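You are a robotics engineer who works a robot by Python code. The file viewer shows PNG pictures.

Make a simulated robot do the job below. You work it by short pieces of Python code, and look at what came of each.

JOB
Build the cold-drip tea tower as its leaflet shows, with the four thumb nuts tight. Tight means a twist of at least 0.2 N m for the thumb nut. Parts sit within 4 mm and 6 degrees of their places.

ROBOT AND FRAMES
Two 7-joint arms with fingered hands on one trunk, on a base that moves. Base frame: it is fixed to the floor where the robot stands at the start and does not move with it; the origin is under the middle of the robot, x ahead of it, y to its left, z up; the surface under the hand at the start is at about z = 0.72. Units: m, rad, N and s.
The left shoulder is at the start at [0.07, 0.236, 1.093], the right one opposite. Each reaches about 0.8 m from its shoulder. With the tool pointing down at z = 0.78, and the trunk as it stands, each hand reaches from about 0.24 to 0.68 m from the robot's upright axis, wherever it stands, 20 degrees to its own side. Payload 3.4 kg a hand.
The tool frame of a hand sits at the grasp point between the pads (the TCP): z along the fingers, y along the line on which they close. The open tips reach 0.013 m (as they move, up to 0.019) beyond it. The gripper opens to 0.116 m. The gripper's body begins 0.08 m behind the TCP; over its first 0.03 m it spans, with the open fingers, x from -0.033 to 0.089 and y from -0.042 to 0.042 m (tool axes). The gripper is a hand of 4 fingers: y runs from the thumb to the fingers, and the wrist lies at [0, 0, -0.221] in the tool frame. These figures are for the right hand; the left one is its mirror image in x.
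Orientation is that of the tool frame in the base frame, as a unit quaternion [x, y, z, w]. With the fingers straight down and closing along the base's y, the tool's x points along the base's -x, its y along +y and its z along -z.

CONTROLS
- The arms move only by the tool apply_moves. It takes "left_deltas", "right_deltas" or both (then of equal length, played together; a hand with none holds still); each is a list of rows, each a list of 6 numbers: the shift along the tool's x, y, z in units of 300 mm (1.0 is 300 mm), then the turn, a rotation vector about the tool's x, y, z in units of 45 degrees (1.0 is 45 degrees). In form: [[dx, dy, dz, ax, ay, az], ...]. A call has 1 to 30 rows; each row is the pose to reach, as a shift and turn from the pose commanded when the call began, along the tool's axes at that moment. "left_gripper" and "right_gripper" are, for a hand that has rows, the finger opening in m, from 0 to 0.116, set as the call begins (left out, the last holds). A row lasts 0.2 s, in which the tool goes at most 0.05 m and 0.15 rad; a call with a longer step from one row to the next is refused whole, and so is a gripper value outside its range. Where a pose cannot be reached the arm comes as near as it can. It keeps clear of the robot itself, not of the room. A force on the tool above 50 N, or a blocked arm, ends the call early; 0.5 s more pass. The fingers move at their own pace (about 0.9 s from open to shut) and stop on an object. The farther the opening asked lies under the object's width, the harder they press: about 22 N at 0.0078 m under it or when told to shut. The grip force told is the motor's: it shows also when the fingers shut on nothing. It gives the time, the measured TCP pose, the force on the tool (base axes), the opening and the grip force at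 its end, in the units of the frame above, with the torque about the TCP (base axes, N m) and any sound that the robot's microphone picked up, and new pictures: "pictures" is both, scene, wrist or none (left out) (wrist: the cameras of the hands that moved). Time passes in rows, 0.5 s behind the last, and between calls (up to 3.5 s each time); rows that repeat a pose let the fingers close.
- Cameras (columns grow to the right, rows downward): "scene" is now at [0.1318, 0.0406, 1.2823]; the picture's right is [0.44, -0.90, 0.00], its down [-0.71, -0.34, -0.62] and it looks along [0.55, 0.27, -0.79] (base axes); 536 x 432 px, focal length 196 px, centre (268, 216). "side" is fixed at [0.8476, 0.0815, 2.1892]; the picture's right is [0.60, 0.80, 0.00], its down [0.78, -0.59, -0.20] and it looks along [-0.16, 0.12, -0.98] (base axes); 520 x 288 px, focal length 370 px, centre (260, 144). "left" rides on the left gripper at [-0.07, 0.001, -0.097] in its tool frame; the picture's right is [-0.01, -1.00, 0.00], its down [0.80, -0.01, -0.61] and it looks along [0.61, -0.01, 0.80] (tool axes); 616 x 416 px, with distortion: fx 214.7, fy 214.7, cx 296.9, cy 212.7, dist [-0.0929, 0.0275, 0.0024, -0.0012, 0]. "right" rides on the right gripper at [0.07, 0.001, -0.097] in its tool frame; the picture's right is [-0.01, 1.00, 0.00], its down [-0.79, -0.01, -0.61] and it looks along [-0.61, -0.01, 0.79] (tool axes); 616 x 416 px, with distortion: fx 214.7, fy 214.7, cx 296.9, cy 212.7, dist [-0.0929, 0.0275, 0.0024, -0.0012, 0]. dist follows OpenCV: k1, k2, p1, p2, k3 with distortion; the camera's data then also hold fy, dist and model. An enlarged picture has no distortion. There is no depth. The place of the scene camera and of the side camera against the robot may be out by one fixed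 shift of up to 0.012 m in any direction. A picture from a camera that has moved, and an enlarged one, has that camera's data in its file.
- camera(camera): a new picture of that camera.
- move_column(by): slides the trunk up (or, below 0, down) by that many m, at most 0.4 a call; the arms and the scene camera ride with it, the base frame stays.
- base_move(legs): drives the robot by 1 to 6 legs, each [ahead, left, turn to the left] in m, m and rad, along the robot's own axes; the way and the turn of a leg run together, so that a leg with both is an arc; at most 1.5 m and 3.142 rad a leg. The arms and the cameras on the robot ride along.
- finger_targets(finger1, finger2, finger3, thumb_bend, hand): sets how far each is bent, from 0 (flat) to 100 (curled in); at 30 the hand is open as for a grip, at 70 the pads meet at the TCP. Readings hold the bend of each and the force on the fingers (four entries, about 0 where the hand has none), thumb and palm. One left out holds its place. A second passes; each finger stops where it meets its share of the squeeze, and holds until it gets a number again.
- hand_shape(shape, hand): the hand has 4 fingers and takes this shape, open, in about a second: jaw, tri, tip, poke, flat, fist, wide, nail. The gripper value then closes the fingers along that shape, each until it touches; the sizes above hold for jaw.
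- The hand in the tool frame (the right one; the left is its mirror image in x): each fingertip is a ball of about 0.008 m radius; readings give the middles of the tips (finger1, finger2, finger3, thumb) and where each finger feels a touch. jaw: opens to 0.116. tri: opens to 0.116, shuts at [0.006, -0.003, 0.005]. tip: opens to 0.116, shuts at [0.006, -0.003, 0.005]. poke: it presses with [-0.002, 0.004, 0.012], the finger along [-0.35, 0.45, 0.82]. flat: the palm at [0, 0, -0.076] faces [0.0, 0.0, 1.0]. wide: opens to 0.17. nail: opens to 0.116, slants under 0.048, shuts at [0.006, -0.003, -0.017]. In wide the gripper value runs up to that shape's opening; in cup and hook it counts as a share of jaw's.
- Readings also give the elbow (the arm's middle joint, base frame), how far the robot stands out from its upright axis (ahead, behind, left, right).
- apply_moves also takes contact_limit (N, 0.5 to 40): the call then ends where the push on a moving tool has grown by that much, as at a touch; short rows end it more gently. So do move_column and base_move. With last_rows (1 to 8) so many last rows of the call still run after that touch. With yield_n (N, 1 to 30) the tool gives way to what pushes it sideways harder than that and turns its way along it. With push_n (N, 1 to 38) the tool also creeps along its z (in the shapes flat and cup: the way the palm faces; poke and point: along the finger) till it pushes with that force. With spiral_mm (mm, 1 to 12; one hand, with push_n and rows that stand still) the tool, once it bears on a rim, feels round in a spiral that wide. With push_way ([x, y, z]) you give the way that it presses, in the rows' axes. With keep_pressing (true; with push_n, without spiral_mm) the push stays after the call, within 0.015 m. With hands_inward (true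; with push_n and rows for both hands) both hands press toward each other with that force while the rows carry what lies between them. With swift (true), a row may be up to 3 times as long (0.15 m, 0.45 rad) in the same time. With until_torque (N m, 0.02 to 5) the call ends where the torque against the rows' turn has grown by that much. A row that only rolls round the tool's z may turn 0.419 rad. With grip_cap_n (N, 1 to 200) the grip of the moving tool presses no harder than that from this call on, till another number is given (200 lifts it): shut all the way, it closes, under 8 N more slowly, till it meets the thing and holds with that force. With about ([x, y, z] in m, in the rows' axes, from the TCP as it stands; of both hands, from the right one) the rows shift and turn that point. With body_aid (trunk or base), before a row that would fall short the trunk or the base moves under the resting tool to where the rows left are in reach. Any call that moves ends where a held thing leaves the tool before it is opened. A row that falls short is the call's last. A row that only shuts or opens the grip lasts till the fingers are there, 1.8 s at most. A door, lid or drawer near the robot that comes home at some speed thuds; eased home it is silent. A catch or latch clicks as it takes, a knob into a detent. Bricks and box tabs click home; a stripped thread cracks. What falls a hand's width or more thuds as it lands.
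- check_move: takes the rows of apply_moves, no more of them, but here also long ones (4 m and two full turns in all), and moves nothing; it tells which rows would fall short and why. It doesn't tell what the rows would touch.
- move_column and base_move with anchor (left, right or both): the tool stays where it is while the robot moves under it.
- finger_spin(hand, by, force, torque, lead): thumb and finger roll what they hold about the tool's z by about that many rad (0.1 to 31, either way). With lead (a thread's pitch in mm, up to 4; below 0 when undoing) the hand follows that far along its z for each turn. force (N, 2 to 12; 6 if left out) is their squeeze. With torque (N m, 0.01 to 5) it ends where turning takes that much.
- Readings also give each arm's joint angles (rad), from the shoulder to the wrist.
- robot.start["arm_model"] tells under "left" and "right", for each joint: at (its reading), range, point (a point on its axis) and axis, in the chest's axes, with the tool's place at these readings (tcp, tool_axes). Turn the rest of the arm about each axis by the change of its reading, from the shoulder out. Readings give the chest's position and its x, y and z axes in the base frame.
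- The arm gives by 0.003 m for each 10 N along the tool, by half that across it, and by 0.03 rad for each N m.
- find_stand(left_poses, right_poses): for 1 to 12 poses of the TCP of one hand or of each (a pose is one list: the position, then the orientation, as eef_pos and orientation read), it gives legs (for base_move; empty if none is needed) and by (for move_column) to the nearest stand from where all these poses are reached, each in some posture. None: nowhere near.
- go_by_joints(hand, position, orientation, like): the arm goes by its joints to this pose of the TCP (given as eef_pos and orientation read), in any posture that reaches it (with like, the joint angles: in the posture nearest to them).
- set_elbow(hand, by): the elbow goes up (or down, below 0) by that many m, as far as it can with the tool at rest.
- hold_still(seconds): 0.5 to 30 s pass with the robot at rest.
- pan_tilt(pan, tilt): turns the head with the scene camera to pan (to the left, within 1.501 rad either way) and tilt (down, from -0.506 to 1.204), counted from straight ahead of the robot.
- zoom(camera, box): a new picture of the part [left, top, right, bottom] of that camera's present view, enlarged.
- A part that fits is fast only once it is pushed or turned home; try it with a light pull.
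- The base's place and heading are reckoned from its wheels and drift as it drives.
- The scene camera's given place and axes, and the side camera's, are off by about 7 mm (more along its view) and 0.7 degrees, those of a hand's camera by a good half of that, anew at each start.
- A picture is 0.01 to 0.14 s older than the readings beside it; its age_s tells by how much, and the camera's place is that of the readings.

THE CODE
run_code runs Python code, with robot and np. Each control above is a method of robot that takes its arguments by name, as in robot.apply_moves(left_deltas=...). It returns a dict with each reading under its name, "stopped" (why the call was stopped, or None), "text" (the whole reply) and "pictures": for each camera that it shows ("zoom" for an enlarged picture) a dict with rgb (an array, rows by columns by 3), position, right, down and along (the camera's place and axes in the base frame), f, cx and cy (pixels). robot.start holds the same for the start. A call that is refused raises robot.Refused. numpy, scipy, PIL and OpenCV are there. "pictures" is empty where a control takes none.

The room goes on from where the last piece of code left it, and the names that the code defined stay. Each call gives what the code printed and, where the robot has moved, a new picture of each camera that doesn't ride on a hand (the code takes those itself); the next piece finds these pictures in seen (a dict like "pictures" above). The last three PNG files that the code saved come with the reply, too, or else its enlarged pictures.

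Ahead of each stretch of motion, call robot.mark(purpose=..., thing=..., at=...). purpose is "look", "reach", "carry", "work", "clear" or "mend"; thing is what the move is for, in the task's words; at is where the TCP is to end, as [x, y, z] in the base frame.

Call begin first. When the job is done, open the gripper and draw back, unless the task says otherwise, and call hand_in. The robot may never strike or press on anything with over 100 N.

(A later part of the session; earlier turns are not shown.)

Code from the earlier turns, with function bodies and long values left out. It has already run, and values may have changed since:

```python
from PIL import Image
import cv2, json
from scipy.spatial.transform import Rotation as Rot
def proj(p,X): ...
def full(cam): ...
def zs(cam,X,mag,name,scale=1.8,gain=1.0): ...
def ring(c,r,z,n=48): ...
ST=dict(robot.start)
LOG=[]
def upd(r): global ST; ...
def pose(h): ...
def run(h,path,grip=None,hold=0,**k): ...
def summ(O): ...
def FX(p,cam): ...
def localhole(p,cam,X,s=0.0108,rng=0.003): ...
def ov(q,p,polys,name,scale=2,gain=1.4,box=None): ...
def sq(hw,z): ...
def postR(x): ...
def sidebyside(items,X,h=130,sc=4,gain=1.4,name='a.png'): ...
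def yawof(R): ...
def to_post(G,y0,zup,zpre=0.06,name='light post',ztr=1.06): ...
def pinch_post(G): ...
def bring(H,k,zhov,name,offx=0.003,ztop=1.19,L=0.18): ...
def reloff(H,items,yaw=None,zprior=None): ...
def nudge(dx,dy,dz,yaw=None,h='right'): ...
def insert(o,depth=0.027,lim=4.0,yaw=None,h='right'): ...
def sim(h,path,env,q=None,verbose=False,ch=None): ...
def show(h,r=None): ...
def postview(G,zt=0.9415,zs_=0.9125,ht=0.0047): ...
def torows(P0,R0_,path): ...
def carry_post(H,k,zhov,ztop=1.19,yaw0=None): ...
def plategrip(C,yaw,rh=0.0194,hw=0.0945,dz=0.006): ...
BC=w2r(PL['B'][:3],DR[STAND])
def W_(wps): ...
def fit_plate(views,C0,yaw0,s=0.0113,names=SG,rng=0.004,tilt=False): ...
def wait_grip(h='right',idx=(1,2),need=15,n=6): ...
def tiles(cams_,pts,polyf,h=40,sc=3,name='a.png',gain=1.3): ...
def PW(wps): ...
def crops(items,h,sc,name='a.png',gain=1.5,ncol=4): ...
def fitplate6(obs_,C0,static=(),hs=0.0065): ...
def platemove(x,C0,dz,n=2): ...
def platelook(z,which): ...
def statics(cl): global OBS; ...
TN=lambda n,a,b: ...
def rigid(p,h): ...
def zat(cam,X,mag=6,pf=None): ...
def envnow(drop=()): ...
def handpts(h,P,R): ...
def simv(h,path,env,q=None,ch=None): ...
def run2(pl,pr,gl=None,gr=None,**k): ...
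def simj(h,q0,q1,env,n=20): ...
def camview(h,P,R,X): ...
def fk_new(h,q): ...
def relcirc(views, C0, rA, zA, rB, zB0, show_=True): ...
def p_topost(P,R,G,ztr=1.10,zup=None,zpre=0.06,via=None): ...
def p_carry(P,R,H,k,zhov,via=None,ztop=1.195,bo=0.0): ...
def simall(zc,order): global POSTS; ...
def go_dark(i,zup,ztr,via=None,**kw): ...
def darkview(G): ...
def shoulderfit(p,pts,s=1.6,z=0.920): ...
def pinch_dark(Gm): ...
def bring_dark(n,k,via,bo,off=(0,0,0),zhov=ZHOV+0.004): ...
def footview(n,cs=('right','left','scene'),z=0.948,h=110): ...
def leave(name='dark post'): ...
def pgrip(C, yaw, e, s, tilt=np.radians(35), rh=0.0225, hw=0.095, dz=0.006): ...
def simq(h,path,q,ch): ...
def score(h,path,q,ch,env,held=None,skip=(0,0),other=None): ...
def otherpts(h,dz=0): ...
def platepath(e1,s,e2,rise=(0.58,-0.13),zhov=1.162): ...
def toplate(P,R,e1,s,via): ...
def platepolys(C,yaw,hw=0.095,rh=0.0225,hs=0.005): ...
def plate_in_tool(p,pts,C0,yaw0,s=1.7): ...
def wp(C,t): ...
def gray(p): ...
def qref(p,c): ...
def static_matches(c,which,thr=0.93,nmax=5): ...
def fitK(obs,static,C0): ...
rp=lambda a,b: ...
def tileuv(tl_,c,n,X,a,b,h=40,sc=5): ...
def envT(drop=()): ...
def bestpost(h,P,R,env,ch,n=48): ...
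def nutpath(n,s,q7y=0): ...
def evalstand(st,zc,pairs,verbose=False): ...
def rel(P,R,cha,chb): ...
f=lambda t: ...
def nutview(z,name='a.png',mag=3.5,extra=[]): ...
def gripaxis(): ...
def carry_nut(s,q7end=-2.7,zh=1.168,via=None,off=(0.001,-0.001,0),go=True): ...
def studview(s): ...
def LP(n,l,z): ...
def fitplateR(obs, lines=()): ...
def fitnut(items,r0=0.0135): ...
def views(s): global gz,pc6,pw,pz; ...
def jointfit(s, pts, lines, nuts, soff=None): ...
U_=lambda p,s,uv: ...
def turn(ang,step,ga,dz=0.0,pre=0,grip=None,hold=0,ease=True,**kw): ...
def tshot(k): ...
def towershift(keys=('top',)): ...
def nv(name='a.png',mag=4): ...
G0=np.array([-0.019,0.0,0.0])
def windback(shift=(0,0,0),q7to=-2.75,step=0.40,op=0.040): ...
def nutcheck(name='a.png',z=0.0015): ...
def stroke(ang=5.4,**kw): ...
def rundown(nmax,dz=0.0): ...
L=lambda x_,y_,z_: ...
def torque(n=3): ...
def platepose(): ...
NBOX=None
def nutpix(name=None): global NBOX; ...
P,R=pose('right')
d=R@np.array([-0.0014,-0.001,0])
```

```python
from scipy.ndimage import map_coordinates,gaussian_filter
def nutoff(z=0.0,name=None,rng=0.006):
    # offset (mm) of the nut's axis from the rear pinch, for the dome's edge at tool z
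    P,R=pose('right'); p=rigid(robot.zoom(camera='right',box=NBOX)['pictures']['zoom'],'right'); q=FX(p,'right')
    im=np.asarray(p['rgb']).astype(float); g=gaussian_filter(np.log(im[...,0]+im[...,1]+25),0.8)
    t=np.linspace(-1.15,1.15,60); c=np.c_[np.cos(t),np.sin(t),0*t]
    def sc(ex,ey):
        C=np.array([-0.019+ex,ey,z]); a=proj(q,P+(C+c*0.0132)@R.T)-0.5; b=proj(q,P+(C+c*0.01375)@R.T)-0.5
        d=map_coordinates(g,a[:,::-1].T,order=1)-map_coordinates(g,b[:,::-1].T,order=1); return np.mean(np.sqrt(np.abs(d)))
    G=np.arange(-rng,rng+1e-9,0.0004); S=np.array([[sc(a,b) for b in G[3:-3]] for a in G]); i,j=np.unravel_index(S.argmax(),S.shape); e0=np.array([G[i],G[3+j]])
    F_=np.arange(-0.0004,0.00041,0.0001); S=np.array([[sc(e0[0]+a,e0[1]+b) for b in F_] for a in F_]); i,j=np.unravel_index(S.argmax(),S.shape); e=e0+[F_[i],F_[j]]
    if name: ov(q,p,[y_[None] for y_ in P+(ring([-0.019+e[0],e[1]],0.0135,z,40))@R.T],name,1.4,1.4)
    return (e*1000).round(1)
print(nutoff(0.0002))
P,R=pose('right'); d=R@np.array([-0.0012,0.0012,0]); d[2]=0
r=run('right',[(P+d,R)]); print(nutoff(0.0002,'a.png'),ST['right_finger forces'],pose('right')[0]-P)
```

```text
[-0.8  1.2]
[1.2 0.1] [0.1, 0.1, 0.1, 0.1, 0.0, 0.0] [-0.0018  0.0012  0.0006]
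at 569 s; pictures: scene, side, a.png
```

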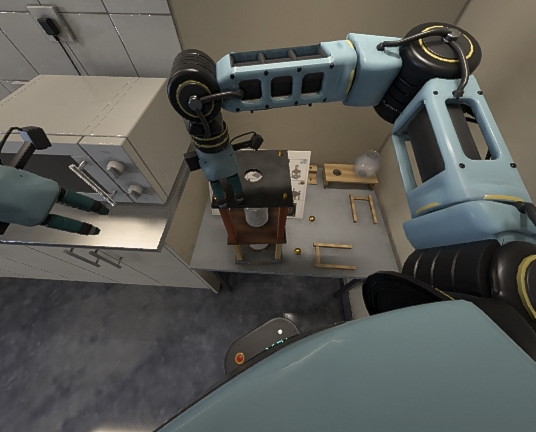

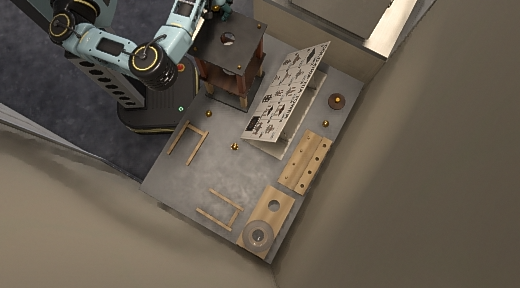

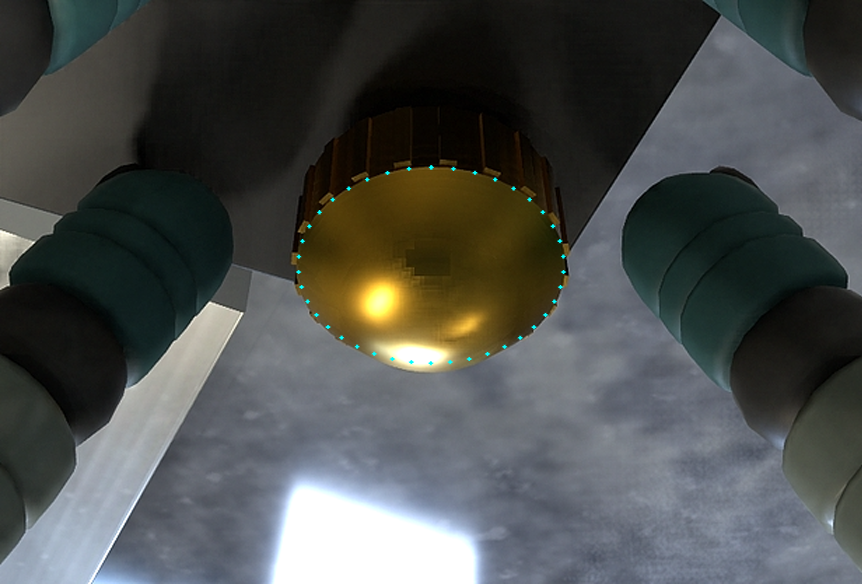

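```python
def tz_now():
    P,R=pose('right'); return ST['right_ft_torque'][2]-np.cross(R@G0,ST['right_wrist_force'])[2]*0.5
def smallturn(ang,step,**kw):
    n=int(np.ceil(ang/step-1e-9)); rows=[[0,0,0,0,0,float(ang*(k+1)/n/(np.pi/4))] for k in range(n)]
    return upd(robot.apply_moves(right_deltas=rows,about=[float(x_) for x_ in G0],**kw))
def tighten(z=0.0005,first=0.16,goal=0.27,maxang=0.6,step=0.025,nmax=8):
    e0=nutoff(z); log=[]; print('start',e0,'ff',ST['right_finger forces'],'F',ST['right_wrist_force'],'T',ST['right_ft_torque'])
    smallturn(maxang,0.03,until_torque=first); hit_=bool(ST['stopped']); peak=0
    for i in range(nmax+1):
        t=tz_now(); e=nutoff(z); peak=max(peak,t); log.append(t)
        print('  q7 %.3f tz %.3f'%(ST['right_joint angles'][6],t),'off',e,'F',ST['right_wrist_force'],'ff',ST['right_finger forces'][1:3],'stop' if ST['stopped'] else '')
        if not hit_ and t<0.1: return log
        if t>=goal or abs(e[0]-e0[0])>1.6 or t<peak-0.06 or i==nmax: break
        smallturn(step,step)
    return log
def letgo(op=0.040):
    P,R=pose('right'); run('right',[(P,R)],grip=op)
P,R=pose('right'); r=run('right',[(P,R)]*2,grip=0.0); wait_grip(n=3)
lg=tighten(); pn=nutcheck(z=0.0005); letgo(); print(platepose(),towershift(('base',)))
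```

```text
start [2.1 0.3] ff [0.0, 19.7, 20.0, 0.1, 0.0, 0.0] F [-0.8, 0.7, -0.9] T [-0.02, -0.02, 0.01]
  q7 1.543 tz 0.149 off [4.6 0.3] F [-0.9, 2.6, -0.5] ff [18.6, 20.1] stop
[([0.0, 0.0], 0.98), ([1.2, -0.3], 0.87), ([-0.2, -1.1], 0.95)] {'base': [0.0, -0.0]}
at 582 s; pictures: scene, side, a.png
```

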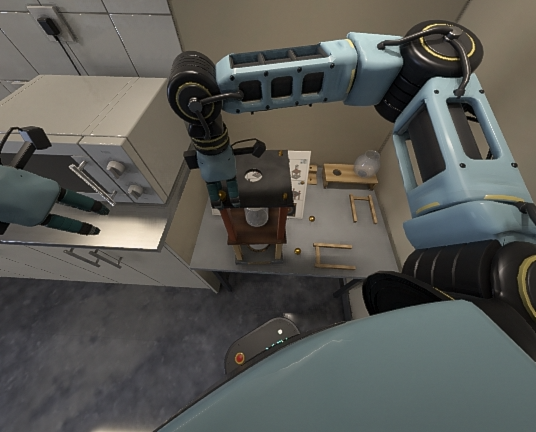

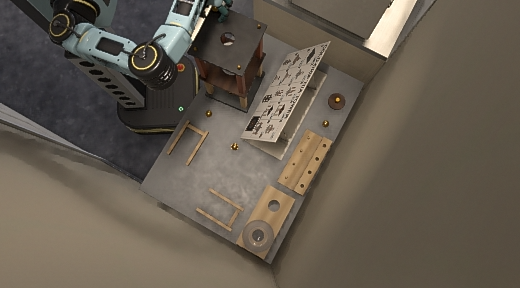

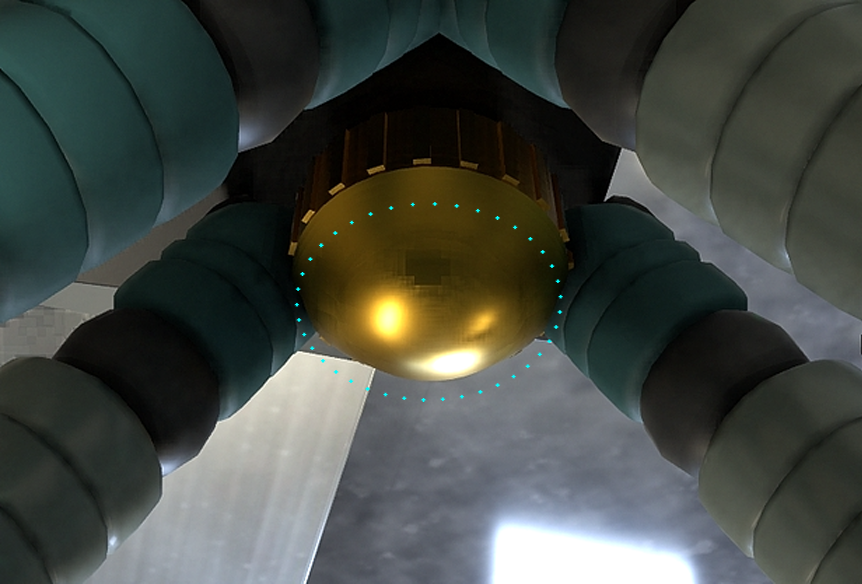

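```python
ZTOUCH=1.1451
def zd(): return -0.0006+pose('right')[0][2]-ZTOUCH
def centre(tol=0.35,n=4,e_star=0.0):
    for i in range(n+1):
        e=nutoff(zd()); print('  centre',e,'z %.4f'%pose('right')[0][2],'ff',max(ST['right_finger forces']))
        if (abs(e[0]-e_star)<=tol and abs(e[1])<=0.9) or i==n: return e
        P,R=pose('right'); d=R@np.array([(e[0]-e_star)*0.001*0.85,e[1]*0.001*0.8*(abs(e[1])>0.5),0]); d[2]=0; run('right',[(P+d,R)])
def pinch():
    z=zd(); e0=nutoff(z); P,R=pose('right'); run('right',[(P,R)]*2,grip=0.0); wait_grip(n=3); e1=nutoff(z); print('  pinch',e0,'->',e1,ST['right_finger forces'],'F',ST['right_wrist_force']); return z,e0,e1
e=centre()
z_,e0,e1=pinch()
if abs(e1[0]-e0[0]+0.2)<0.7:
    lg=tighten(z_,first=0.11,goal=0.27); pn=nutcheck(z=z_)
letgo(); print(platepose(),towershift(('base',)))
```

```text
centre [ 1.9 -0.6] z 1.1455 ff 0.2
  centre [-0.8  0. ] z 1.1465 ff 0.1
  centre [ 0.3 -0.1] z 1.1464 ff 0.1
  pinch [ 0.3 -0.1] -> [0.1 0.5] [0.1, 19.0, 19.4, 0.0, 0.1, 0.0] F [0.5, 0.1, -1.6]
start [0.1 0.5] ff [0.1, 19.0, 19.4, 0.0, 0.1, 0.0] F [0.5, 0.1, -1.6] T [0.0, -0.05, -0.06]
  q7 1.658 tz 0.099 off [-0.2  0.5] F [0.9, 0.4, 0.6] ff [18.9, 19.9] stop
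  q7 1.682 tz 0.181 off [0.  0.6] F [0.9, 0.7, -1.1] ff [19.4, 19.5] 
  q7 1.709 tz 0.208 off [-0.1  0.3] F [0.2, 1.3, 0.4] ff [19.3, 20.2] 
  q7 1.737 tz 0.183 off [-0.1  0.6] F [0.4, -0.1, 1.5] ff [19.9, 20.2] 
  q7 1.758 tz 0.207 off [0.1 0.5] F [1.5, 1.0, -0.8] ff [19.8, 20.5] 
  q7 1.785 tz 0.220 off [-0.2  0.6] F [0.1, -0.2, 0.0] ff [20.4, 20.7] 
  q7 1.808 tz 0.241 off [-0.4  0.5] F [-0.1, 0.5, 2.0] ff [20.7, 21.1] 
  q7 1.843 tz 0.228 off [-0.4  0.5] F [1.0, -0.2, 1.3] ff [20.7, 21.4] 
  q7 1.869 tz 0.221 off [-0.4  0.6] F [0.1, 0.0, 0.2] ff [21.0, 21.1] 
[([0.0, 0.0], 0.97), ([0.8, 0.1], 0.86), ([-0.2, -1.1], 0.87)] {'base': [0.0, -0.0]}
at 608 s; pictures: scene, side, a.png
```

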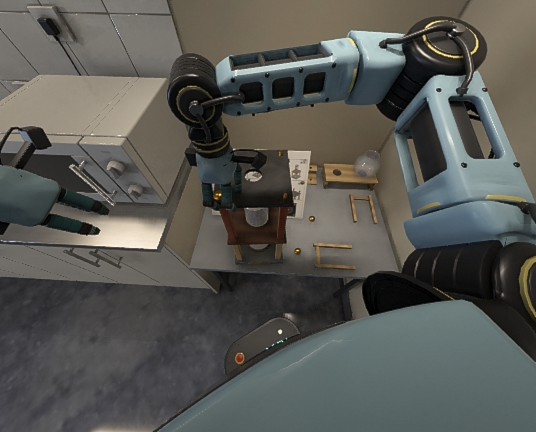

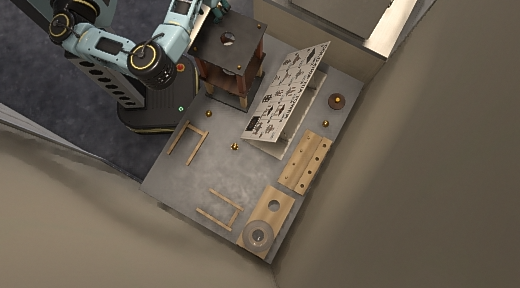

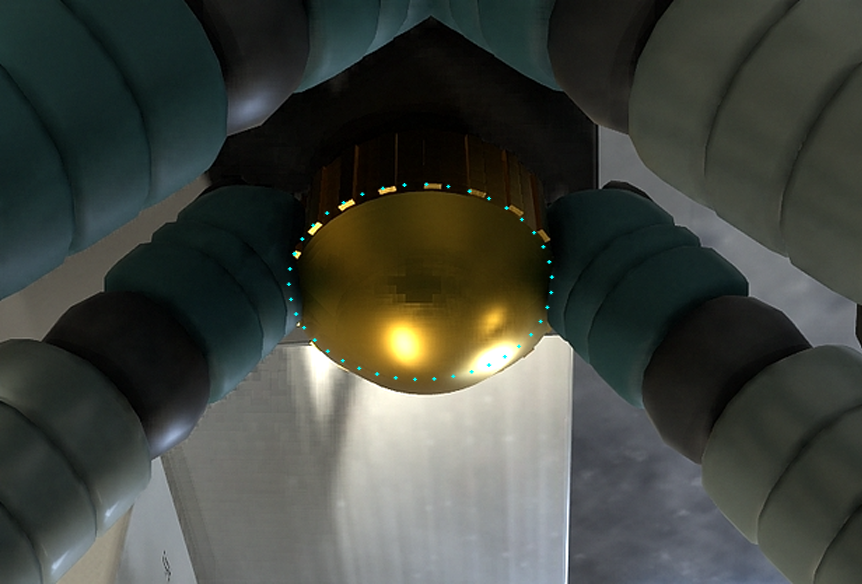

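```python
def tighten(z=0.0005,first=0.16,goal=0.285,maxang=0.6,step=0.05,nmax=12,walk=1.5):
    e0=nutoff(z); log=[]
    smallturn(min(maxang,2.86-ST['right_joint angles'][6]),0.03,until_torque=first); hit_=bool(ST['stopped']); peak=0
    for i in range(nmax+1):
        t=tz_now(); e=nutoff(z); log.append(t); m=np.mean(log[-2:]); peak=max(peak,m)
        print('  q7 %.3f tz %.3f'%(ST['right_joint angles'][6],t),'off',e,'F',ST['right_wrist_force'],'ff',ST['right_finger forces'][1:3],'stop' if ST['stopped'] else '',ST.get('sound',''))
        if (m>=goal and len(log)>1) or abs(e[0]-e0[0])>walk or t<peak-0.07 or i==nmax or ST['right_joint angles'][6]>2.82: break
        smallturn(step,step/2)
    return log
e=centre(tol=0.4)
z_,e0,e1=pinch()
if abs(e1[0]-e0[0]+0.2)<0.7:
    lg=tighten(z_,first=0.17); pn=nutcheck(z=z_); print(platepose())
letgo(); print(platepose(),towershift(('base',)))
```

```text
centre [ 0.2 -1.3] z 1.1455 ff 0.5
  centre [0.4 0.1] z 1.1452 ff 1.1
  pinch [0.4 0.1] -> [0.4 0.8] [0.1, 21.8, 20.3, 0.0, 0.0, 0.0] F [-0.1, 0.4, 1.1]
  q7 2.498 tz 0.085 off [3.3 1.1] F [-1.6, -4.0, 4.0] ff [0.0, 0.0]  
[([-1.9, 5.9], 0.21), ([8.8, -2.7], 0.3), ([6.3, 10.1], 0.3)]
[([0.2, 1.2], 0.96), ([0.6, 0.8], 0.88), ([0.3, 0.4], 0.95)] {'base': [0.0, -0.0]}
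at 622 s; pictures: scene, side, a.png
```

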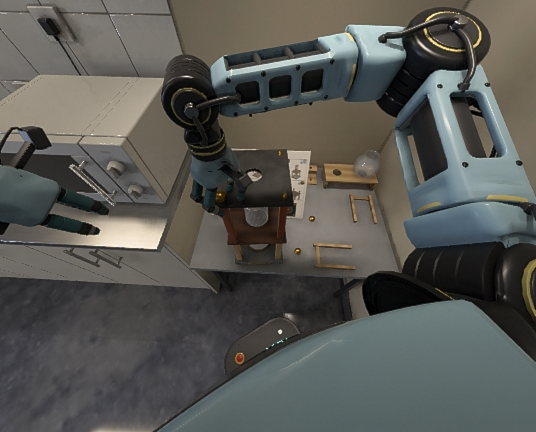

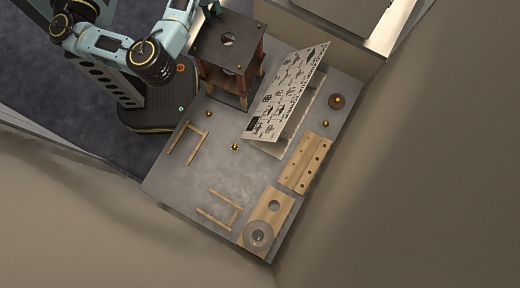

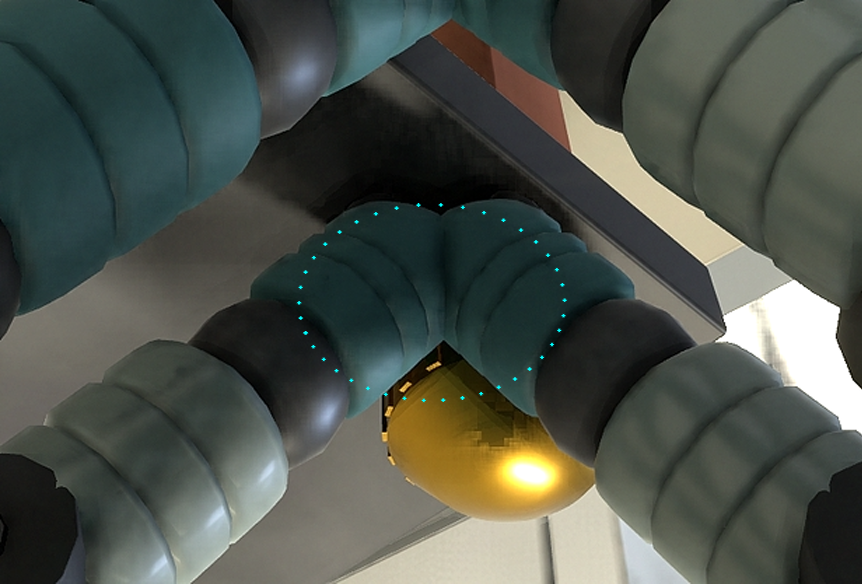

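```python
show('right'); print(ST['right_fingertips'], ST['right_finger forces'])
print(nutoff(zd(),name='a.png'))
print(towershift(('top','base')), platepose())
```

```text
right t=621.5 stop: None | P [0.2392 0.3436 1.147 ] tb [0.3607 0.2126 1.147 ] z [-0.    -0.013 -1.   ] yaw 1.320 F [0.1, 0.0, 0.3] T [0.0, -0.01, 0.01] gap 0.0407 ff [0.0, 0.0, 0.0, 0.1, 0.0, 0.1] q [ 1.94  0.6  -1.76  1.91 -1.27  1.51  2.5 ] elbow [ 0.41 -0.09  1.38] chestz 1.3025 []
[[0.0189, 0.0282, 0.0052], [-0.0196, 0.0296, 0.0034], [-0.0189, -0.0282, 0.0044], [0.0192, -0.0276, 0.0051]] [0.0, 0.0, 0.0, 0.1, 0.0, 0.1]
[-0.6 -0.6]
{'ctr': [0.1, 1.2], 'base': [0.0, -0.0]} [([0.2, 1.2], 0.96), ([0.6, 0.8], 0.88), ([0.3, 0.4], 0.95)]
at 622 s; pictures: a.png
```

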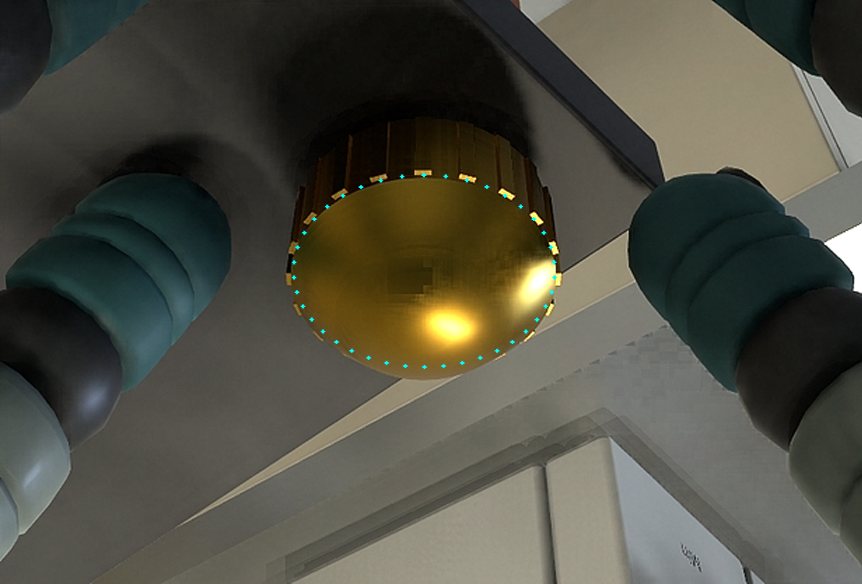

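```python
def nutstate(z=0.0,name=None,rng=0.006):
    # offset (mm) of the nut from the pinch, and the phase of its 20 ribs in the room (rad, clockwise from above)
    P,R=pose('right'); p=rigid(robot.zoom(camera='right',box=NBOX)['pictures']['zoom'],'right'); q=FX(p,'right')
    im=np.asarray(p['rgb']).astype(float); g=gaussian_filter(np.log(im[...,0]+im[...,1]+25),0.8)
    t=np.linspace(-1.15,1.15,60); c=np.c_[np.cos(t),np.sin(t),0*t]
    def sc(ex,ey):
        C=np.array([-0.019+ex,ey,z]); a=proj(q,P+(C+c*0.0132)@R.T)-0.5; b=proj(q,P+(C+c*0.01375)@R.T)-0.5
        d=map_coordinates(g,a[:,::-1].T,order=1)-map_coordinates(g,b[:,::-1].T,order=1); return np.mean(np.sqrt(np.abs(d)))
    G=np.arange(-rng,rng+1e-9,0.0004); S=np.array([[sc(a,b) for b in G[3:-3]] for a in G]); i,j=np.unravel_index(S.argmax(),S.shape); e0=np.array([G[i],G[3+j]])
    F_=np.arange(-0.0004,0.00041,0.0001); S=np.array([[sc(e0[0]+a,e0[1]+b) for b in F_] for a in F_]); i,j=np.unravel_index(S.argmax(),S.shape); e=e0+[F_[i],F_[j]]
    t2=np.linspace(-0.942,0.942,240,endpoint=False); c2=np.c_[np.cos(t2),np.sin(t2),0*t2]; C=np.array([-0.019+e[0],e[1],z])
    prof=np.mean([map_coordinates(g,(proj(q,P+(C+c2*r_)@R.T)-0.5)[:,::-1].T,order=1) for r_ in (0.0136,0.0138,0.0140)],0)
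    prof=prof-gaussian_filter(prof,25); zc=np.sum(prof*np.exp(1j*20*t2)); ph_tool=np.angle(zc)/20
    yaw=np.arctan2(R[1,0],R[0,0]); ph=(ph_tool-yaw)%(2*np.pi/20)
    if name: ov(q,p,[y_[None] for y_ in P+(C+np.c_[np.cos(ph_tool+np.arange(20)*np.pi/10),np.sin(ph_tool+np.arange(20)*np.pi/10),np.zeros(20)]*0.0148)@R.T],name,1.4,1.4)
    return (e*1000).round(1),round(float(ph),3),round(float(ph_tool),3)
print([nutstate(zd(),name='a.png') for i in range(3)])
```

```text
[(array([-0.6, -0.6]), 0.248, -0.003), (array([-0.6, -0.6]), 0.248, -0.003), (array([-0.6, -0.6]), 0.248, -0.003)]
at 622 s; pictures: a.png
```

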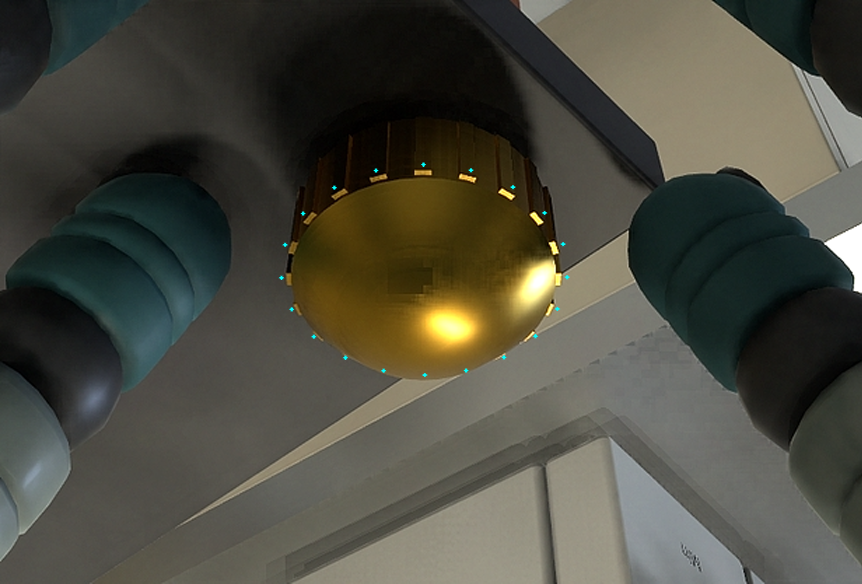

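```python
robot.mark(purpose='work',thing='front-left thumb nut',at=[float(x_) for x_ in pose('right')[0]])
P,R=pose('right')
# wind back 0.7 rad about the nut's own axis, ending with the pinch on that axis
ang=-0.7; ga=G0+np.array([-0.0006,-0.0006,0]); Xn=P+R@ga
pth=[]
for k in (0.12,0.32,0.52,0.72,0.9,1.0):
    Rk=R@Rot.from_rotvec([0,0,ang*k]).as_matrix(); pth.append((Xn-Rk@(ga*(1-k)+G0*k)+np.array([0,0,-0.0005*k]),Rk))
run('right',pth); show('right')
print(nutstate(zd(),name='a.png'))
```

```text
right t=623.2 stop: None | P [0.2551 0.347  1.1459] tb [0.3765 0.2091 1.1459] z [ 0.001 -0.013 -1.   ] yaw 2.020 F [0.1, -1.0, 2.0] T [0.07, -0.03, 0.0] gap 0.0402 ff [0.0, 0.0, 2.4, 0.1, 0.0, 0.0] q [ 1.88  0.63 -1.7   1.88 -1.32  1.55  1.77] elbow [ 0.41 -0.09  1.37] chestz 1.3026 []
(array([-0.8,  1.9]), 0.248, 0.069)
at 623 s; pictures: scene, side, a.png
```

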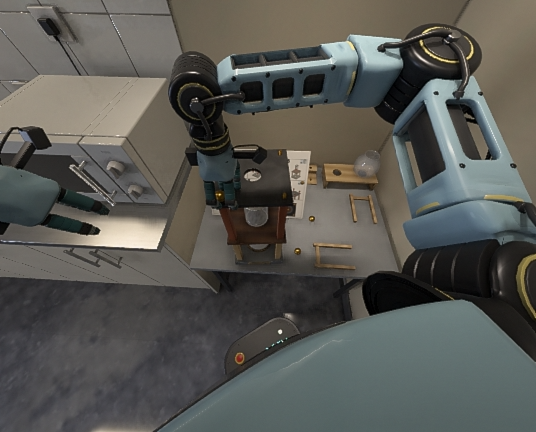

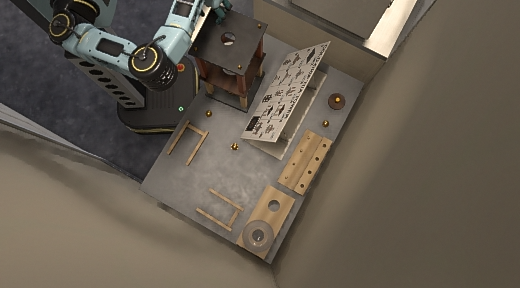

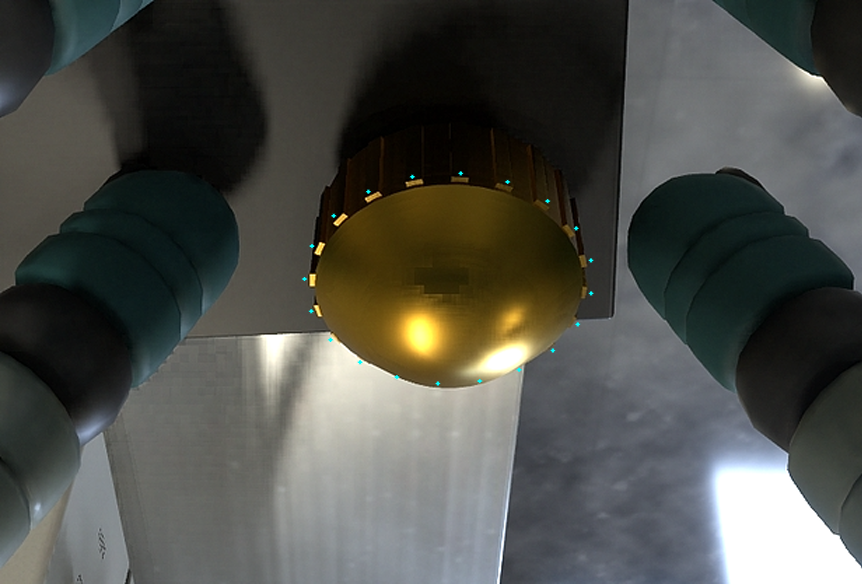

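```python
P,R=pose('right'); d=R@np.array([-0.0006,0.0012,0]); d[2]=0.0013
run('right',[(P+d,R)]); show('right'); print(nutstate(zd()))
```

```text
right t=623.8 stop: None | P [0.2543 0.3478 1.1469] tb [0.3761 0.2101 1.1469] z [ 0.003 -0.014 -1.   ] yaw 2.020 F [-0.1, 0.7, 0.3] T [0.01, 0.01, -0.02] gap 0.0399 ff [0.1, 0.1, 0.3, 0.1, 0.1, 0.0] q [ 1.88  0.62 -1.7   1.88 -1.32  1.55  1.77] elbow [ 0.41 -0.09  1.37] chestz 1.3025 []
(array([0.1, 1. ]), 0.241, 0.061)
at 624 s; pictures: scene, side, 1225_zoom.png
```

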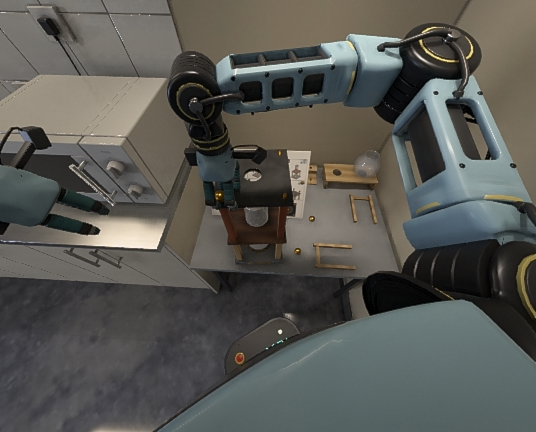

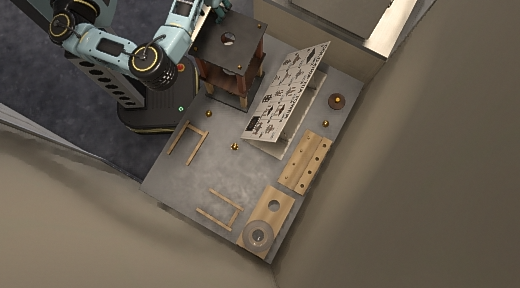

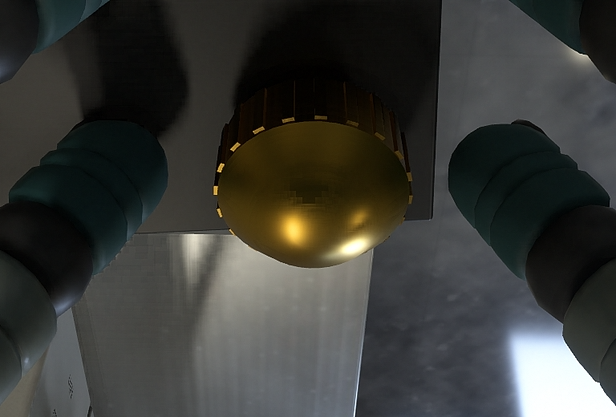

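```python
def tighten2(z,first=0.10,ang0=0.15,step=0.03,goal=0.265,nmax=16,walk=1.1,rowstep=0.03):
    e0,ph0,pt0=nutstate(z); log=[]; peak=0; ph=ph0; tot=0; why='n'; per=np.pi/10
    smallturn(min(ang0,2.86-ST['right_joint angles'][6]),rowstep,until_torque=first)
    for i in range(nmax+1):
        t=tz_now(); e,p_,pt=nutstate(z); tot+=(p_-ph+per/2)%per-per/2; ph=p_; log.append(t); m=np.mean(log[-2:]); peak=max(peak,m)
        print('  q7 %.3f tz %.3f nut turned %.3f slip %.3f'%(ST['right_joint angles'][6],t,tot,(pt-pt0+per/2)%per-per/2),'off',e,'F',ST['right_wrist_force'],'ff',ST['right_finger forces'][1:3],'x',[t_[0] for t_ in ST['right_fingertips'][1:3]],'stop' if ST['stopped'] else '',ST.get('sound',''))
        if m>=goal and len(log)>1: why='goal'; break
        if abs(e[0]-e0[0])>walk: why='walk'; break
        if t<peak-0.06: why='drop'; break
        if i==nmax or ST['right_joint angles'][6]>2.82: break
        st=step if t>0.15 else 2*step
        smallturn(st,st/2)
    return why,log
z,e0,e1=pinch()
if abs(e1[0])<0.55:
    why,log=tighten2(z,first=0.12,ang0=0.15); print(why)
    if why in('walk','drop','goal'): letgo(); print(nutstate(zd(),name='a.png'), platepose())
```

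```text
pinch [0.1 1. ] -> [0.4 1.1] [0.1, 19.1, 20.1, 0.0, 0.0, 0.1] F [1.3, 1.3, -3.7]
  q7 1.887 tz 0.142 nut turned 0.045 slip -0.064 off [0.2 1.4] F [1.0, 1.0, -1.1] ff [20.4, 21.3] x [-0.0194, -0.0188] stop 
  q7 1.946 tz -0.006 nut turned -0.010 slip 0.136 off [3.7 1.3] F [0.2, 0.9, -0.8] ff [17.9, 18.9] x [-0.0194, -0.0183]  
walk
(array([1.3, 0.1]), 0.256, -0.093) [([-0.1, 0.8], 0.97), ([0.3, 0.4], 0.93), ([0.0, 0.0], 0.96)]
at 637 s; pictures: scene, side, a.png
```

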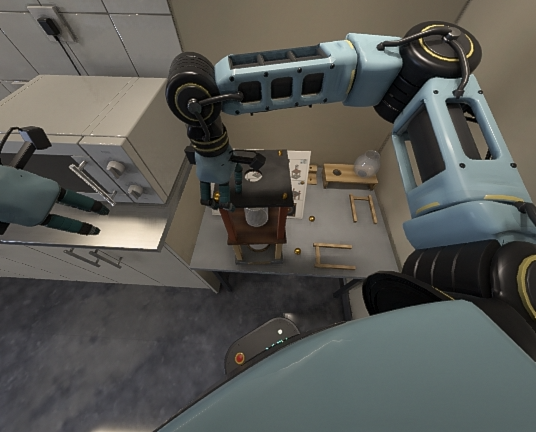

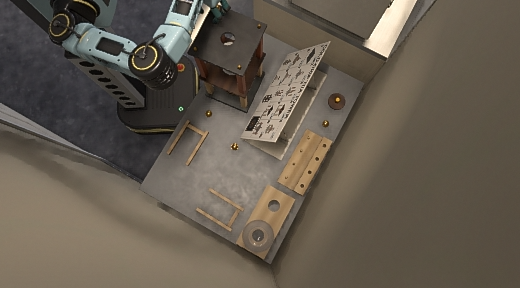

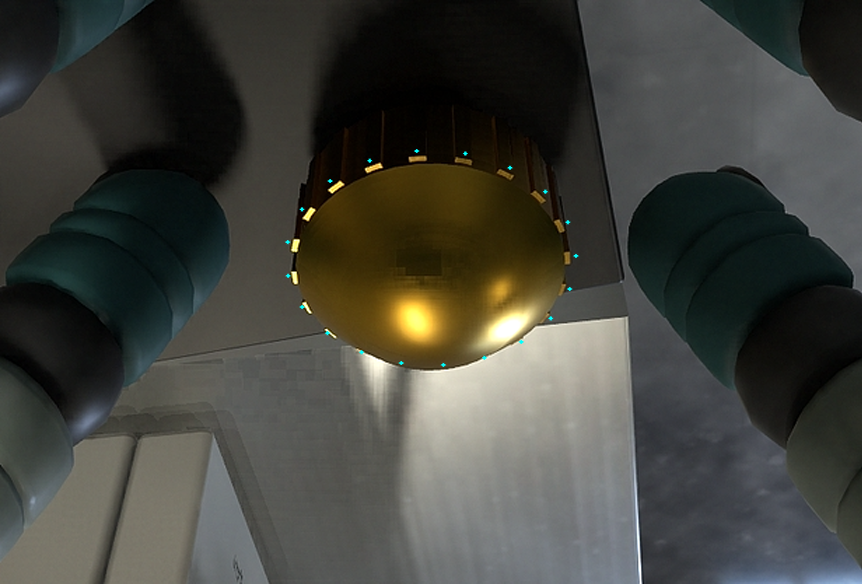

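```python
print(len(LOG))
for s in LOG:
    if s['clock']>430 and 'right_fingertips' in s:
        ff=s['right_finger forces']; ft=np.array(s['right_fingertips'])
        print('%.1f'%s['clock'],s['right_shape'],'z %.4f'%s['right_eef_pos'][2],'q7 %.2f'%s['right_joint angles'][6],'gap',s['right_finger_gap'],'b',s['right_bend'],'ff',ff[:4],'x',(ft[:,0]*1000).round(1),'y',(ft[:,1]*1000).round(1),'z',(ft[:,2]*1000).round(1),'Tz',s['right_ft_torque'][2],(s['stopped'] or '')[:20])
```

```text
z [4.  4.6 4.5 2.9] Tz 0.05 
524.6 tip z 1.1495 q7 -2.69 gap 0.04 b [56.0, 56.0, 56.0, 57.0] ff [0.0, 0.0, 0.1, 0.0] x [ 18.7 -18.6 -18.4  19.1] y [ 27.3  28.1 -29.3 -28.6] z [3.8 4.5 4.2 6.2] Tz 0.0 
533.1 tip z 1.1482 q7 2.66 gap 0.0038 b [71.0, 63.0, 63.0, 70.0] ff [0.0, 12.4, 12.8, 0.0] x [ 18.6 -19.2 -19.   18.8] y [  6.7  18.9 -18.4  -2.7] z [3.6 3.6 3.8 4.1] Tz -0.02 
537.8 tip z 1.1488 q7 -2.70 gap 0.0397 b [56.0, 56.0, 56.0, 56.0] ff [0.1, 0.0, 0.1, 0.0] x [ 19.4 -18.8 -18.9  19.5] y [ 28.2  28.7 -27.9 -27.9] z [5.2 4.9 5.1 4.6] Tz 0.03 
550.0 tip z 1.1492 q7 2.65 gap 0.0 b [70.0, 70.0, 70.0, 70.0] ff [0.0, 4.4, 0.1, 0.1] x [ 20.  -18.9 -19.4  18. ] y [ 7.2  9.  -7.2 -5.9] z [5.1 4.9 5.1 5.8] Tz 0.09 
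553.3 tip z 1.1492 q7 2.68 gap 0.0 b [71.0, 71.0, 72.0, 70.0] ff [0.0, 0.0, 0.0, 0.0] x [ 18.8 -18.9 -17.8  19. ] y [ 6.  6. -4. -4.] z [5.  4.  3.1 3.6] Tz 0.02 
555.0 tip z 1.1450 q7 2.65 gap 0.0395 b [56.0, 56.0, 56.0, 56.0] ff [0.1, 0.0, 0.0, 0.0] x [ 19.4 -19.2 -19.3  18.7] y [ 27.7  28.2 -27.8 -27.5] z [5.1 5.4 4.4 5. ] Tz -0.02 
557.6 tip z 1.1457 q7 1.01 gap 0.0398 b [56.0, 56.0, 56.0, 56.0] ff [0.0, 0.1, 0.0, 0.0] x [ 19.4 -19.2 -19.3  18.7] y [ 27.7  28.2 -27.8 -27.5] z [5.1 5.4 4.4 5. ] Tz -0.02 
560.0 tip z 1.1458 q7 1.01 gap 0.0047 b [71.0, 64.0, 63.0, 70.0] ff [0.1, 19.1, 19.0, 0.0] x [ 19.  -18.9 -18.3  19.4] y [  6.6  17.1 -18.2  -2.1] z [4.1 4.6 3.9 4.2] Tz -0.03 stopped in row 2 (ri
561.2 tip z 1.1457 q7 1.13 gap 0.0048 b [71.0, 64.0, 63.0, 70.0] ff [0.0, 19.4, 19.9, 0.0] x [ 19.  -18.9 -18.3  19.4] y [  6.6  17.1 -18.2  -2.1] z [4.1 4.6 3.9 4.2] Tz 0.09 stopped in row 4 (ri
561.8 tip z 1.1456 q7 1.13 gap 0.0048 b [71.0, 64.0, 63.0, 70.0] ff [0.1, 19.4, 20.1, 0.1] x [ 19.  -18.9 -18.3  19.4] y [  6.6  17.1 -18.2  -2.1] z [4.1 4.6 3.9 4.2] Tz 0.09 
563.1 tip z 1.1448 q7 1.19 gap 0.0048 b [71.0, 64.0, 63.0, 70.0] ff [0.0, 20.3, 20.6, 0.0] x [ 19.  -18.9 -18.3  19.4] y [  6.6  17.1 -18.2  -2.1] z [4.1 4.6 3.9 4.2] Tz 0.19 stopped in row 4 (ri
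563.6 tip z 1.1448 q7 1.19 gap 0.0048 b [71.0, 64.0, 63.0, 70.0] ff [0.1, 20.3, 20.6, 0.0] x [ 19.  -18.9 -18.3  19.4] y [  6.6  17.1 -18.2  -2.1] z [4.1 4.6 3.9 4.2] Tz 0.23 
565.5 tip z 1.1447 q7 1.31 gap 0.0046 b [71.0, 64.0, 64.0, 70.0] ff [0.0, 18.7, 17.7, 0.0] x [ 19.  -18.9 -18.3  19.4] y [  6.6  17.1 -18.2  -2.1] z [4.1 4.6 3.9 4.2] Tz 0.06 
566.0 tip z 1.1447 q7 1.31 gap 0.0046 b [71.0, 64.0, 64.0, 70.0] ff [0.1, 18.8, 17.7, 0.0] x [ 19.  -18.9 -19.   19.4] y [  6.6  17.1 -17.6  -2.1] z [4.1 4.6 4.3 4.2] Tz 0.06 
568.0 tip z 1.1447 q7 1.32 gap 0.0392 b [57.0, 56.0, 56.0, 57.0] ff [0.1, 0.1, 1.0, 0.1] x [ 18.5 -19.3 -19.6  19. ] y [ 27.2  29.1 -29.  -26.6] z [5.3 5.2 5.1 4.6] Tz 0.02 
568.8 tip z 1.1459 q7 1.31 gap 0.0404 b [56.0, 56.0, 55.0, 56.0] ff [0.0, 0.0, 0.1, 0.1] x [ 18.7 -19.2 -18.6  18.7] y [ 28.3  27.9 -30.1 -28.3] z [4.6 4.8 4.5 5.1] Tz -0.03 
569.5 tip z 1.1465 q7 1.32 gap 0.0398 b [56.0, 56.0, 56.0, 56.0] ff [0.1, 0.1, 0.1, 0.1] x [ 18.7 -19.2 -18.4  18.7] y [ 28.3  27.9 -27.9 -28.3] z [4.6 4.8 4.2 5.1] Tz 0.01 
574.8 tip z 1.1448 q7 1.32 gap 0.0065 b [71.0, 63.0, 64.0, 72.0] ff [0.0, 19.7, 20.0, 0.1] x [ 18.8 -19.  -19.   19.9] y [  5.1  18.  -18.1  -3.9] z [3.7 4.1 4.4 3.6] Tz 0.01 
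579.1 tip z 1.1458 q7 1.54 gap 0.0065 b [71.0, 63.0, 64.0, 72.0] ff [0.0, 18.6, 20.1, 0.0] x [ 18.8 -19.  -19.3  19.9] y [  5.1  18.  -17.2  -3.9] z [3.7 4.1 4.4 3.6] Tz 0.14 stopped in row 8 (ri
582.5 tip z 1.1455 q7 1.55 gap 0.0398 b [56.0, 56.0, 56.0, 56.0] ff [0.1, 0.0, 0.2, 0.0] x [ 18.5 -18.8 -19.1  19.4] y [ 28.   28.  -29.4 -28.8] z [5.2 5.  5.1 4.9] Tz 0.0 
583.0 tip z 1.1465 q7 1.54 gap 0.0392 b [56.0, 56.0, 56.0, 56.0] ff [0.0, 0.1, 0.0, 0.0] x [ 18.5 -18.8 -19.1  19.4] y [ 28.   28.  -29.4 -28.8] z [5.2 5.  5.1 4.9] Tz -0.05 
583.5 tip z 1.1464 q7 1.54 gap 0.0392 b [56.0, 56.0, 56.0, 56.0] ff [0.0, 0.0, 0.0, 0.1] x [ 18.5 -18.8 -19.1  19.4] y [ 28.   28.  -29.4 -28.8] z [5.2 5.  5.1 4.9] Tz 0.01 
588.8 tip z 1.1460 q7 1.54 gap 0.008 b [71.0, 63.0, 64.0, 73.0] ff [0.1, 19.0, 19.4, 0.0] x [ 18.5 -19.  -18.7  18.7] y [  5.3  18.7 -16.8  -3.7] z [2.8 3.7 4.  3.7] Tz -0.06 
592.1 tip z 1.1469 q7 1.66 gap 0.008 b [71.0, 63.0, 64.0, 73.0] ff [0.0, 18.9, 19.9, 0.0] x [ 18.5 -19.3 -18.7  18.7] y [  5.3  18.6 -16.8  -3.7] z [2.8 4.3 4.  3.7] Tz 0.09 stopped in row 5 (ri
593.7 tip z 1.1471 q7 1.68 gap 0.008 b [71.0, 63.0, 64.0, 73.0] ff [0.0, 19.4, 19.5, 0.0] x [ 18.5 -19.3 -18.7  18.7] y [  5.3  18.6 -16.8  -3.7] z [2.8 4.3 4.  3.7] Tz 0.17 
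595.3 tip z 1.1470 q7 1.71 gap 0.008 b [71.0, 63.0, 64.0, 73.0] ff [0.1, 19.3, 20.2, 0.1] x [ 18.5 -19.3 -18.7  18.7] y [  5.3  18.6 -16.8  -3.7] z [2.8 4.3 4.  3.7] Tz 0.2 
596.8 tip z 1.1469 q7 1.74 gap 0.008 b [71.0, 63.0, 64.0, 73.0] ff [0.1, 19.9, 20.2, 0.0] x [ 18.5 -19.3 -18.7  18.7] y [  5.3  18.6 -16.8  -3.7] z [2.8 4.3 4.  3.7] Tz 0.18 
598.2 tip z 1.1474 q7 1.76 gap 0.008 b [71.0, 63.0, 64.0, 73.0] ff [0.1, 19.8, 20.5, 0.0] x [ 18.5 -19.3 -18.7  18.7] y [  5.3  18.6 -16.8  -3.7] z [2.8 4.3 4.  3.7] Tz 0.19 
599.8 tip z 1.1473 q7 1.78 gap 0.008 b [71.0, 63.0, 64.0, 73.0] ff [0.0, 20.4, 20.7, 0.0] x [ 18.5 -19.3 -18.7  18.7] y [  5.3  18.6 -16.8  -3.7] z [2.8 4.3 4.  3.7] Tz 0.22 
601.2 tip z 1.1472 q7 1.81 gap 0.008 b [71.0, 63.0, 64.0, 73.0] ff [0.0, 20.7, 21.1, 0.0] x [ 18.5 -19.3 -18.7  18.7] y [  5.3  18.6 -16.8  -3.7] z [2.8 4.3 4.  3.7] Tz 0.24 
602.6 tip z 1.1459 q7 1.84 gap 0.008 b [71.0, 63.0, 64.0, 73.0] ff [0.0, 20.7, 21.4, 0.0] x [ 18.5 -19.3 -18.7  18.7] y [  5.3  18.6 -16.8  -3.7] z [2.8 4.3 4.  3.7] Tz 0.22 
604.5 tip z 1.1459 q7 1.87 gap 0.008 b [71.0, 63.0, 64.0, 73.0] ff [0.0, 21.0, 21.1, 0.0] x [ 18.5 -18.2 -18.7  18.7] y [  5.3  19.6 -16.8  -3.7] z [2.8 3.3 4.  3.7] Tz 0.22 
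608.2 tip z 1.1455 q7 1.88 gap 0.04 b [56.0, 56.0, 56.0, 56.0] ff [0.0, 0.0, 0.5, 0.0] x [ 19.1 -19.1 -19.3  19.1] y [ 27.9  28.2 -28.5 -28.3] z [5.  5.5 4.7 5. ] Tz 0.02 
608.9 tip z 1.1452 q7 1.88 gap 0.0394 b [56.0, 56.0, 57.0, 56.0] ff [0.0, 0.1, 1.1, 0.0] x [ 19.1 -19.1 -19.7  19.1] y [ 27.9  28.2 -28.3 -28.3] z [5.  5.5 4.1 5. ] Tz -0.01 
610.1 tip z 1.1455 q7 1.88 gap 0.0148 b [66.0, 60.0, 62.0, 67.0] ff [0.0, 0.3, 2.2, 0.0] x [ 18.7 -19.1 -18.3  19.1] y [ 14.7  22.6 -20.7 -12.5] z [4.4 4.8 5.4 4.1] Tz -0.05 
610.8 tip z 1.1453 q7 1.87 gap 0.0055 b [70.0, 62.0, 62.0, 70.0] ff [0.0, 3.3, 4.0, 0.0] x [ 18.7 -19.6 -19.   19.2] y [  7.4  20.2 -19.1  -4. ] z [4.7 4.3 3.6 4.5] Tz 0.03 
611.5 tip z 1.1450 q7 1.87 gap 0.0065 b [71.0, 63.0, 64.0, 72.0] ff [0.1, 21.8, 20.3, 0.0] x [ 19.8 -18.7 -19.3  19.3] y [  6.7  18.8 -17.5  -3.9] z [3.8 4.4 4.  2.7] Tz 0.08 
619.4 tip z 1.1468 q7 2.50 gap 0.0001 b [71.0, 71.0, 72.0, 70.0] ff [0.0, 0.0, 0.0, 0.0] x [ 18.2 -18.7 -19.   19. ] y [ 6.4  6.  -4.4 -3.1] z [4.6 4.  3.2 4.4] Tz 0.09 
621.5 tip z 1.1470 q7 2.50 gap 0.0407 b [56.0, 56.0, 56.0, 56.0] ff [0.0, 0.0, 0.0, 0.1] x [ 18.9 -19.6 -18.9  19.2] y [ 28.2  29.6 -28.2 -27.6] z [5.2 3.4 4.4 5.1] Tz 0.01 
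623.2 tip z 1.1459 q7 1.77 gap 0.0402 b [56.0, 56.0, 56.0, 56.0] ff [0.0, 0.0, 2.4, 0.1] x [ 18.9 -19.6 -19.1  19.2] y [ 28.2  29.6 -27.8 -27.6] z [5.2 3.4 5.2 5.1] Tz 0.0 
623.8 tip z 1.1469 q7 1.77 gap 0.0399 b [56.0, 56.0, 56.0, 56.0] ff [0.1, 0.1, 0.3, 0.1] x [ 18.9 -19.6 -19.1  19.2] y [ 28.2  29.6 -27.8 -27.6] z [5.2 3.4 5.2 5.1] Tz -0.02 
629.8 tip z 1.1465 q7 1.77 gap 0.0079 b [72.0, 62.0, 64.0, 74.0] ff [0.1, 19.1, 20.1, 0.0] x [ 18.3 -19.4 -18.8  19.3] y [  4.5  18.7 -16.4  -4.3] z [2.9 3.9 3.9 3.3] Tz -0.01 
633.0 tip z 1.1462 q7 1.89 gap 0.0079 b [72.0, 62.0, 64.0, 74.0] ff [0.0, 20.4, 21.3, 0.1] x [ 18.3 -19.4 -18.8  19.3] y [  4.5  18.7 -16.4  -4.3] z [2.9 3.9 3.9 3.3] Tz 0.13 stopped in row 5 (ri
634.8 tip z 1.1462 q7 1.95 gap 0.0079 b [72.0, 63.0, 65.0, 74.0] ff [0.0, 17.9, 18.9, 0.0] x [ 18.3 -19.4 -18.3  19.3] y [  4.5  18.7 -16.1  -4.3] z [2.9 3.9 3.2 3.3] Tz -0.01 
636.9 tip z 1.1467 q7 1.95 gap 0.0393 b [57.0, 56.0, 56.0, 57.0] ff [0.0, 0.0, 0.1, 0.1] x [ 19.  -18.9 -18.8  19.5] y [ 27.1  28.5 -29.  -27.8] z [5.3 5.3 5.3 4.9] Tz 0.0
at 637 s; pictures: none, as the robot has not moved
```

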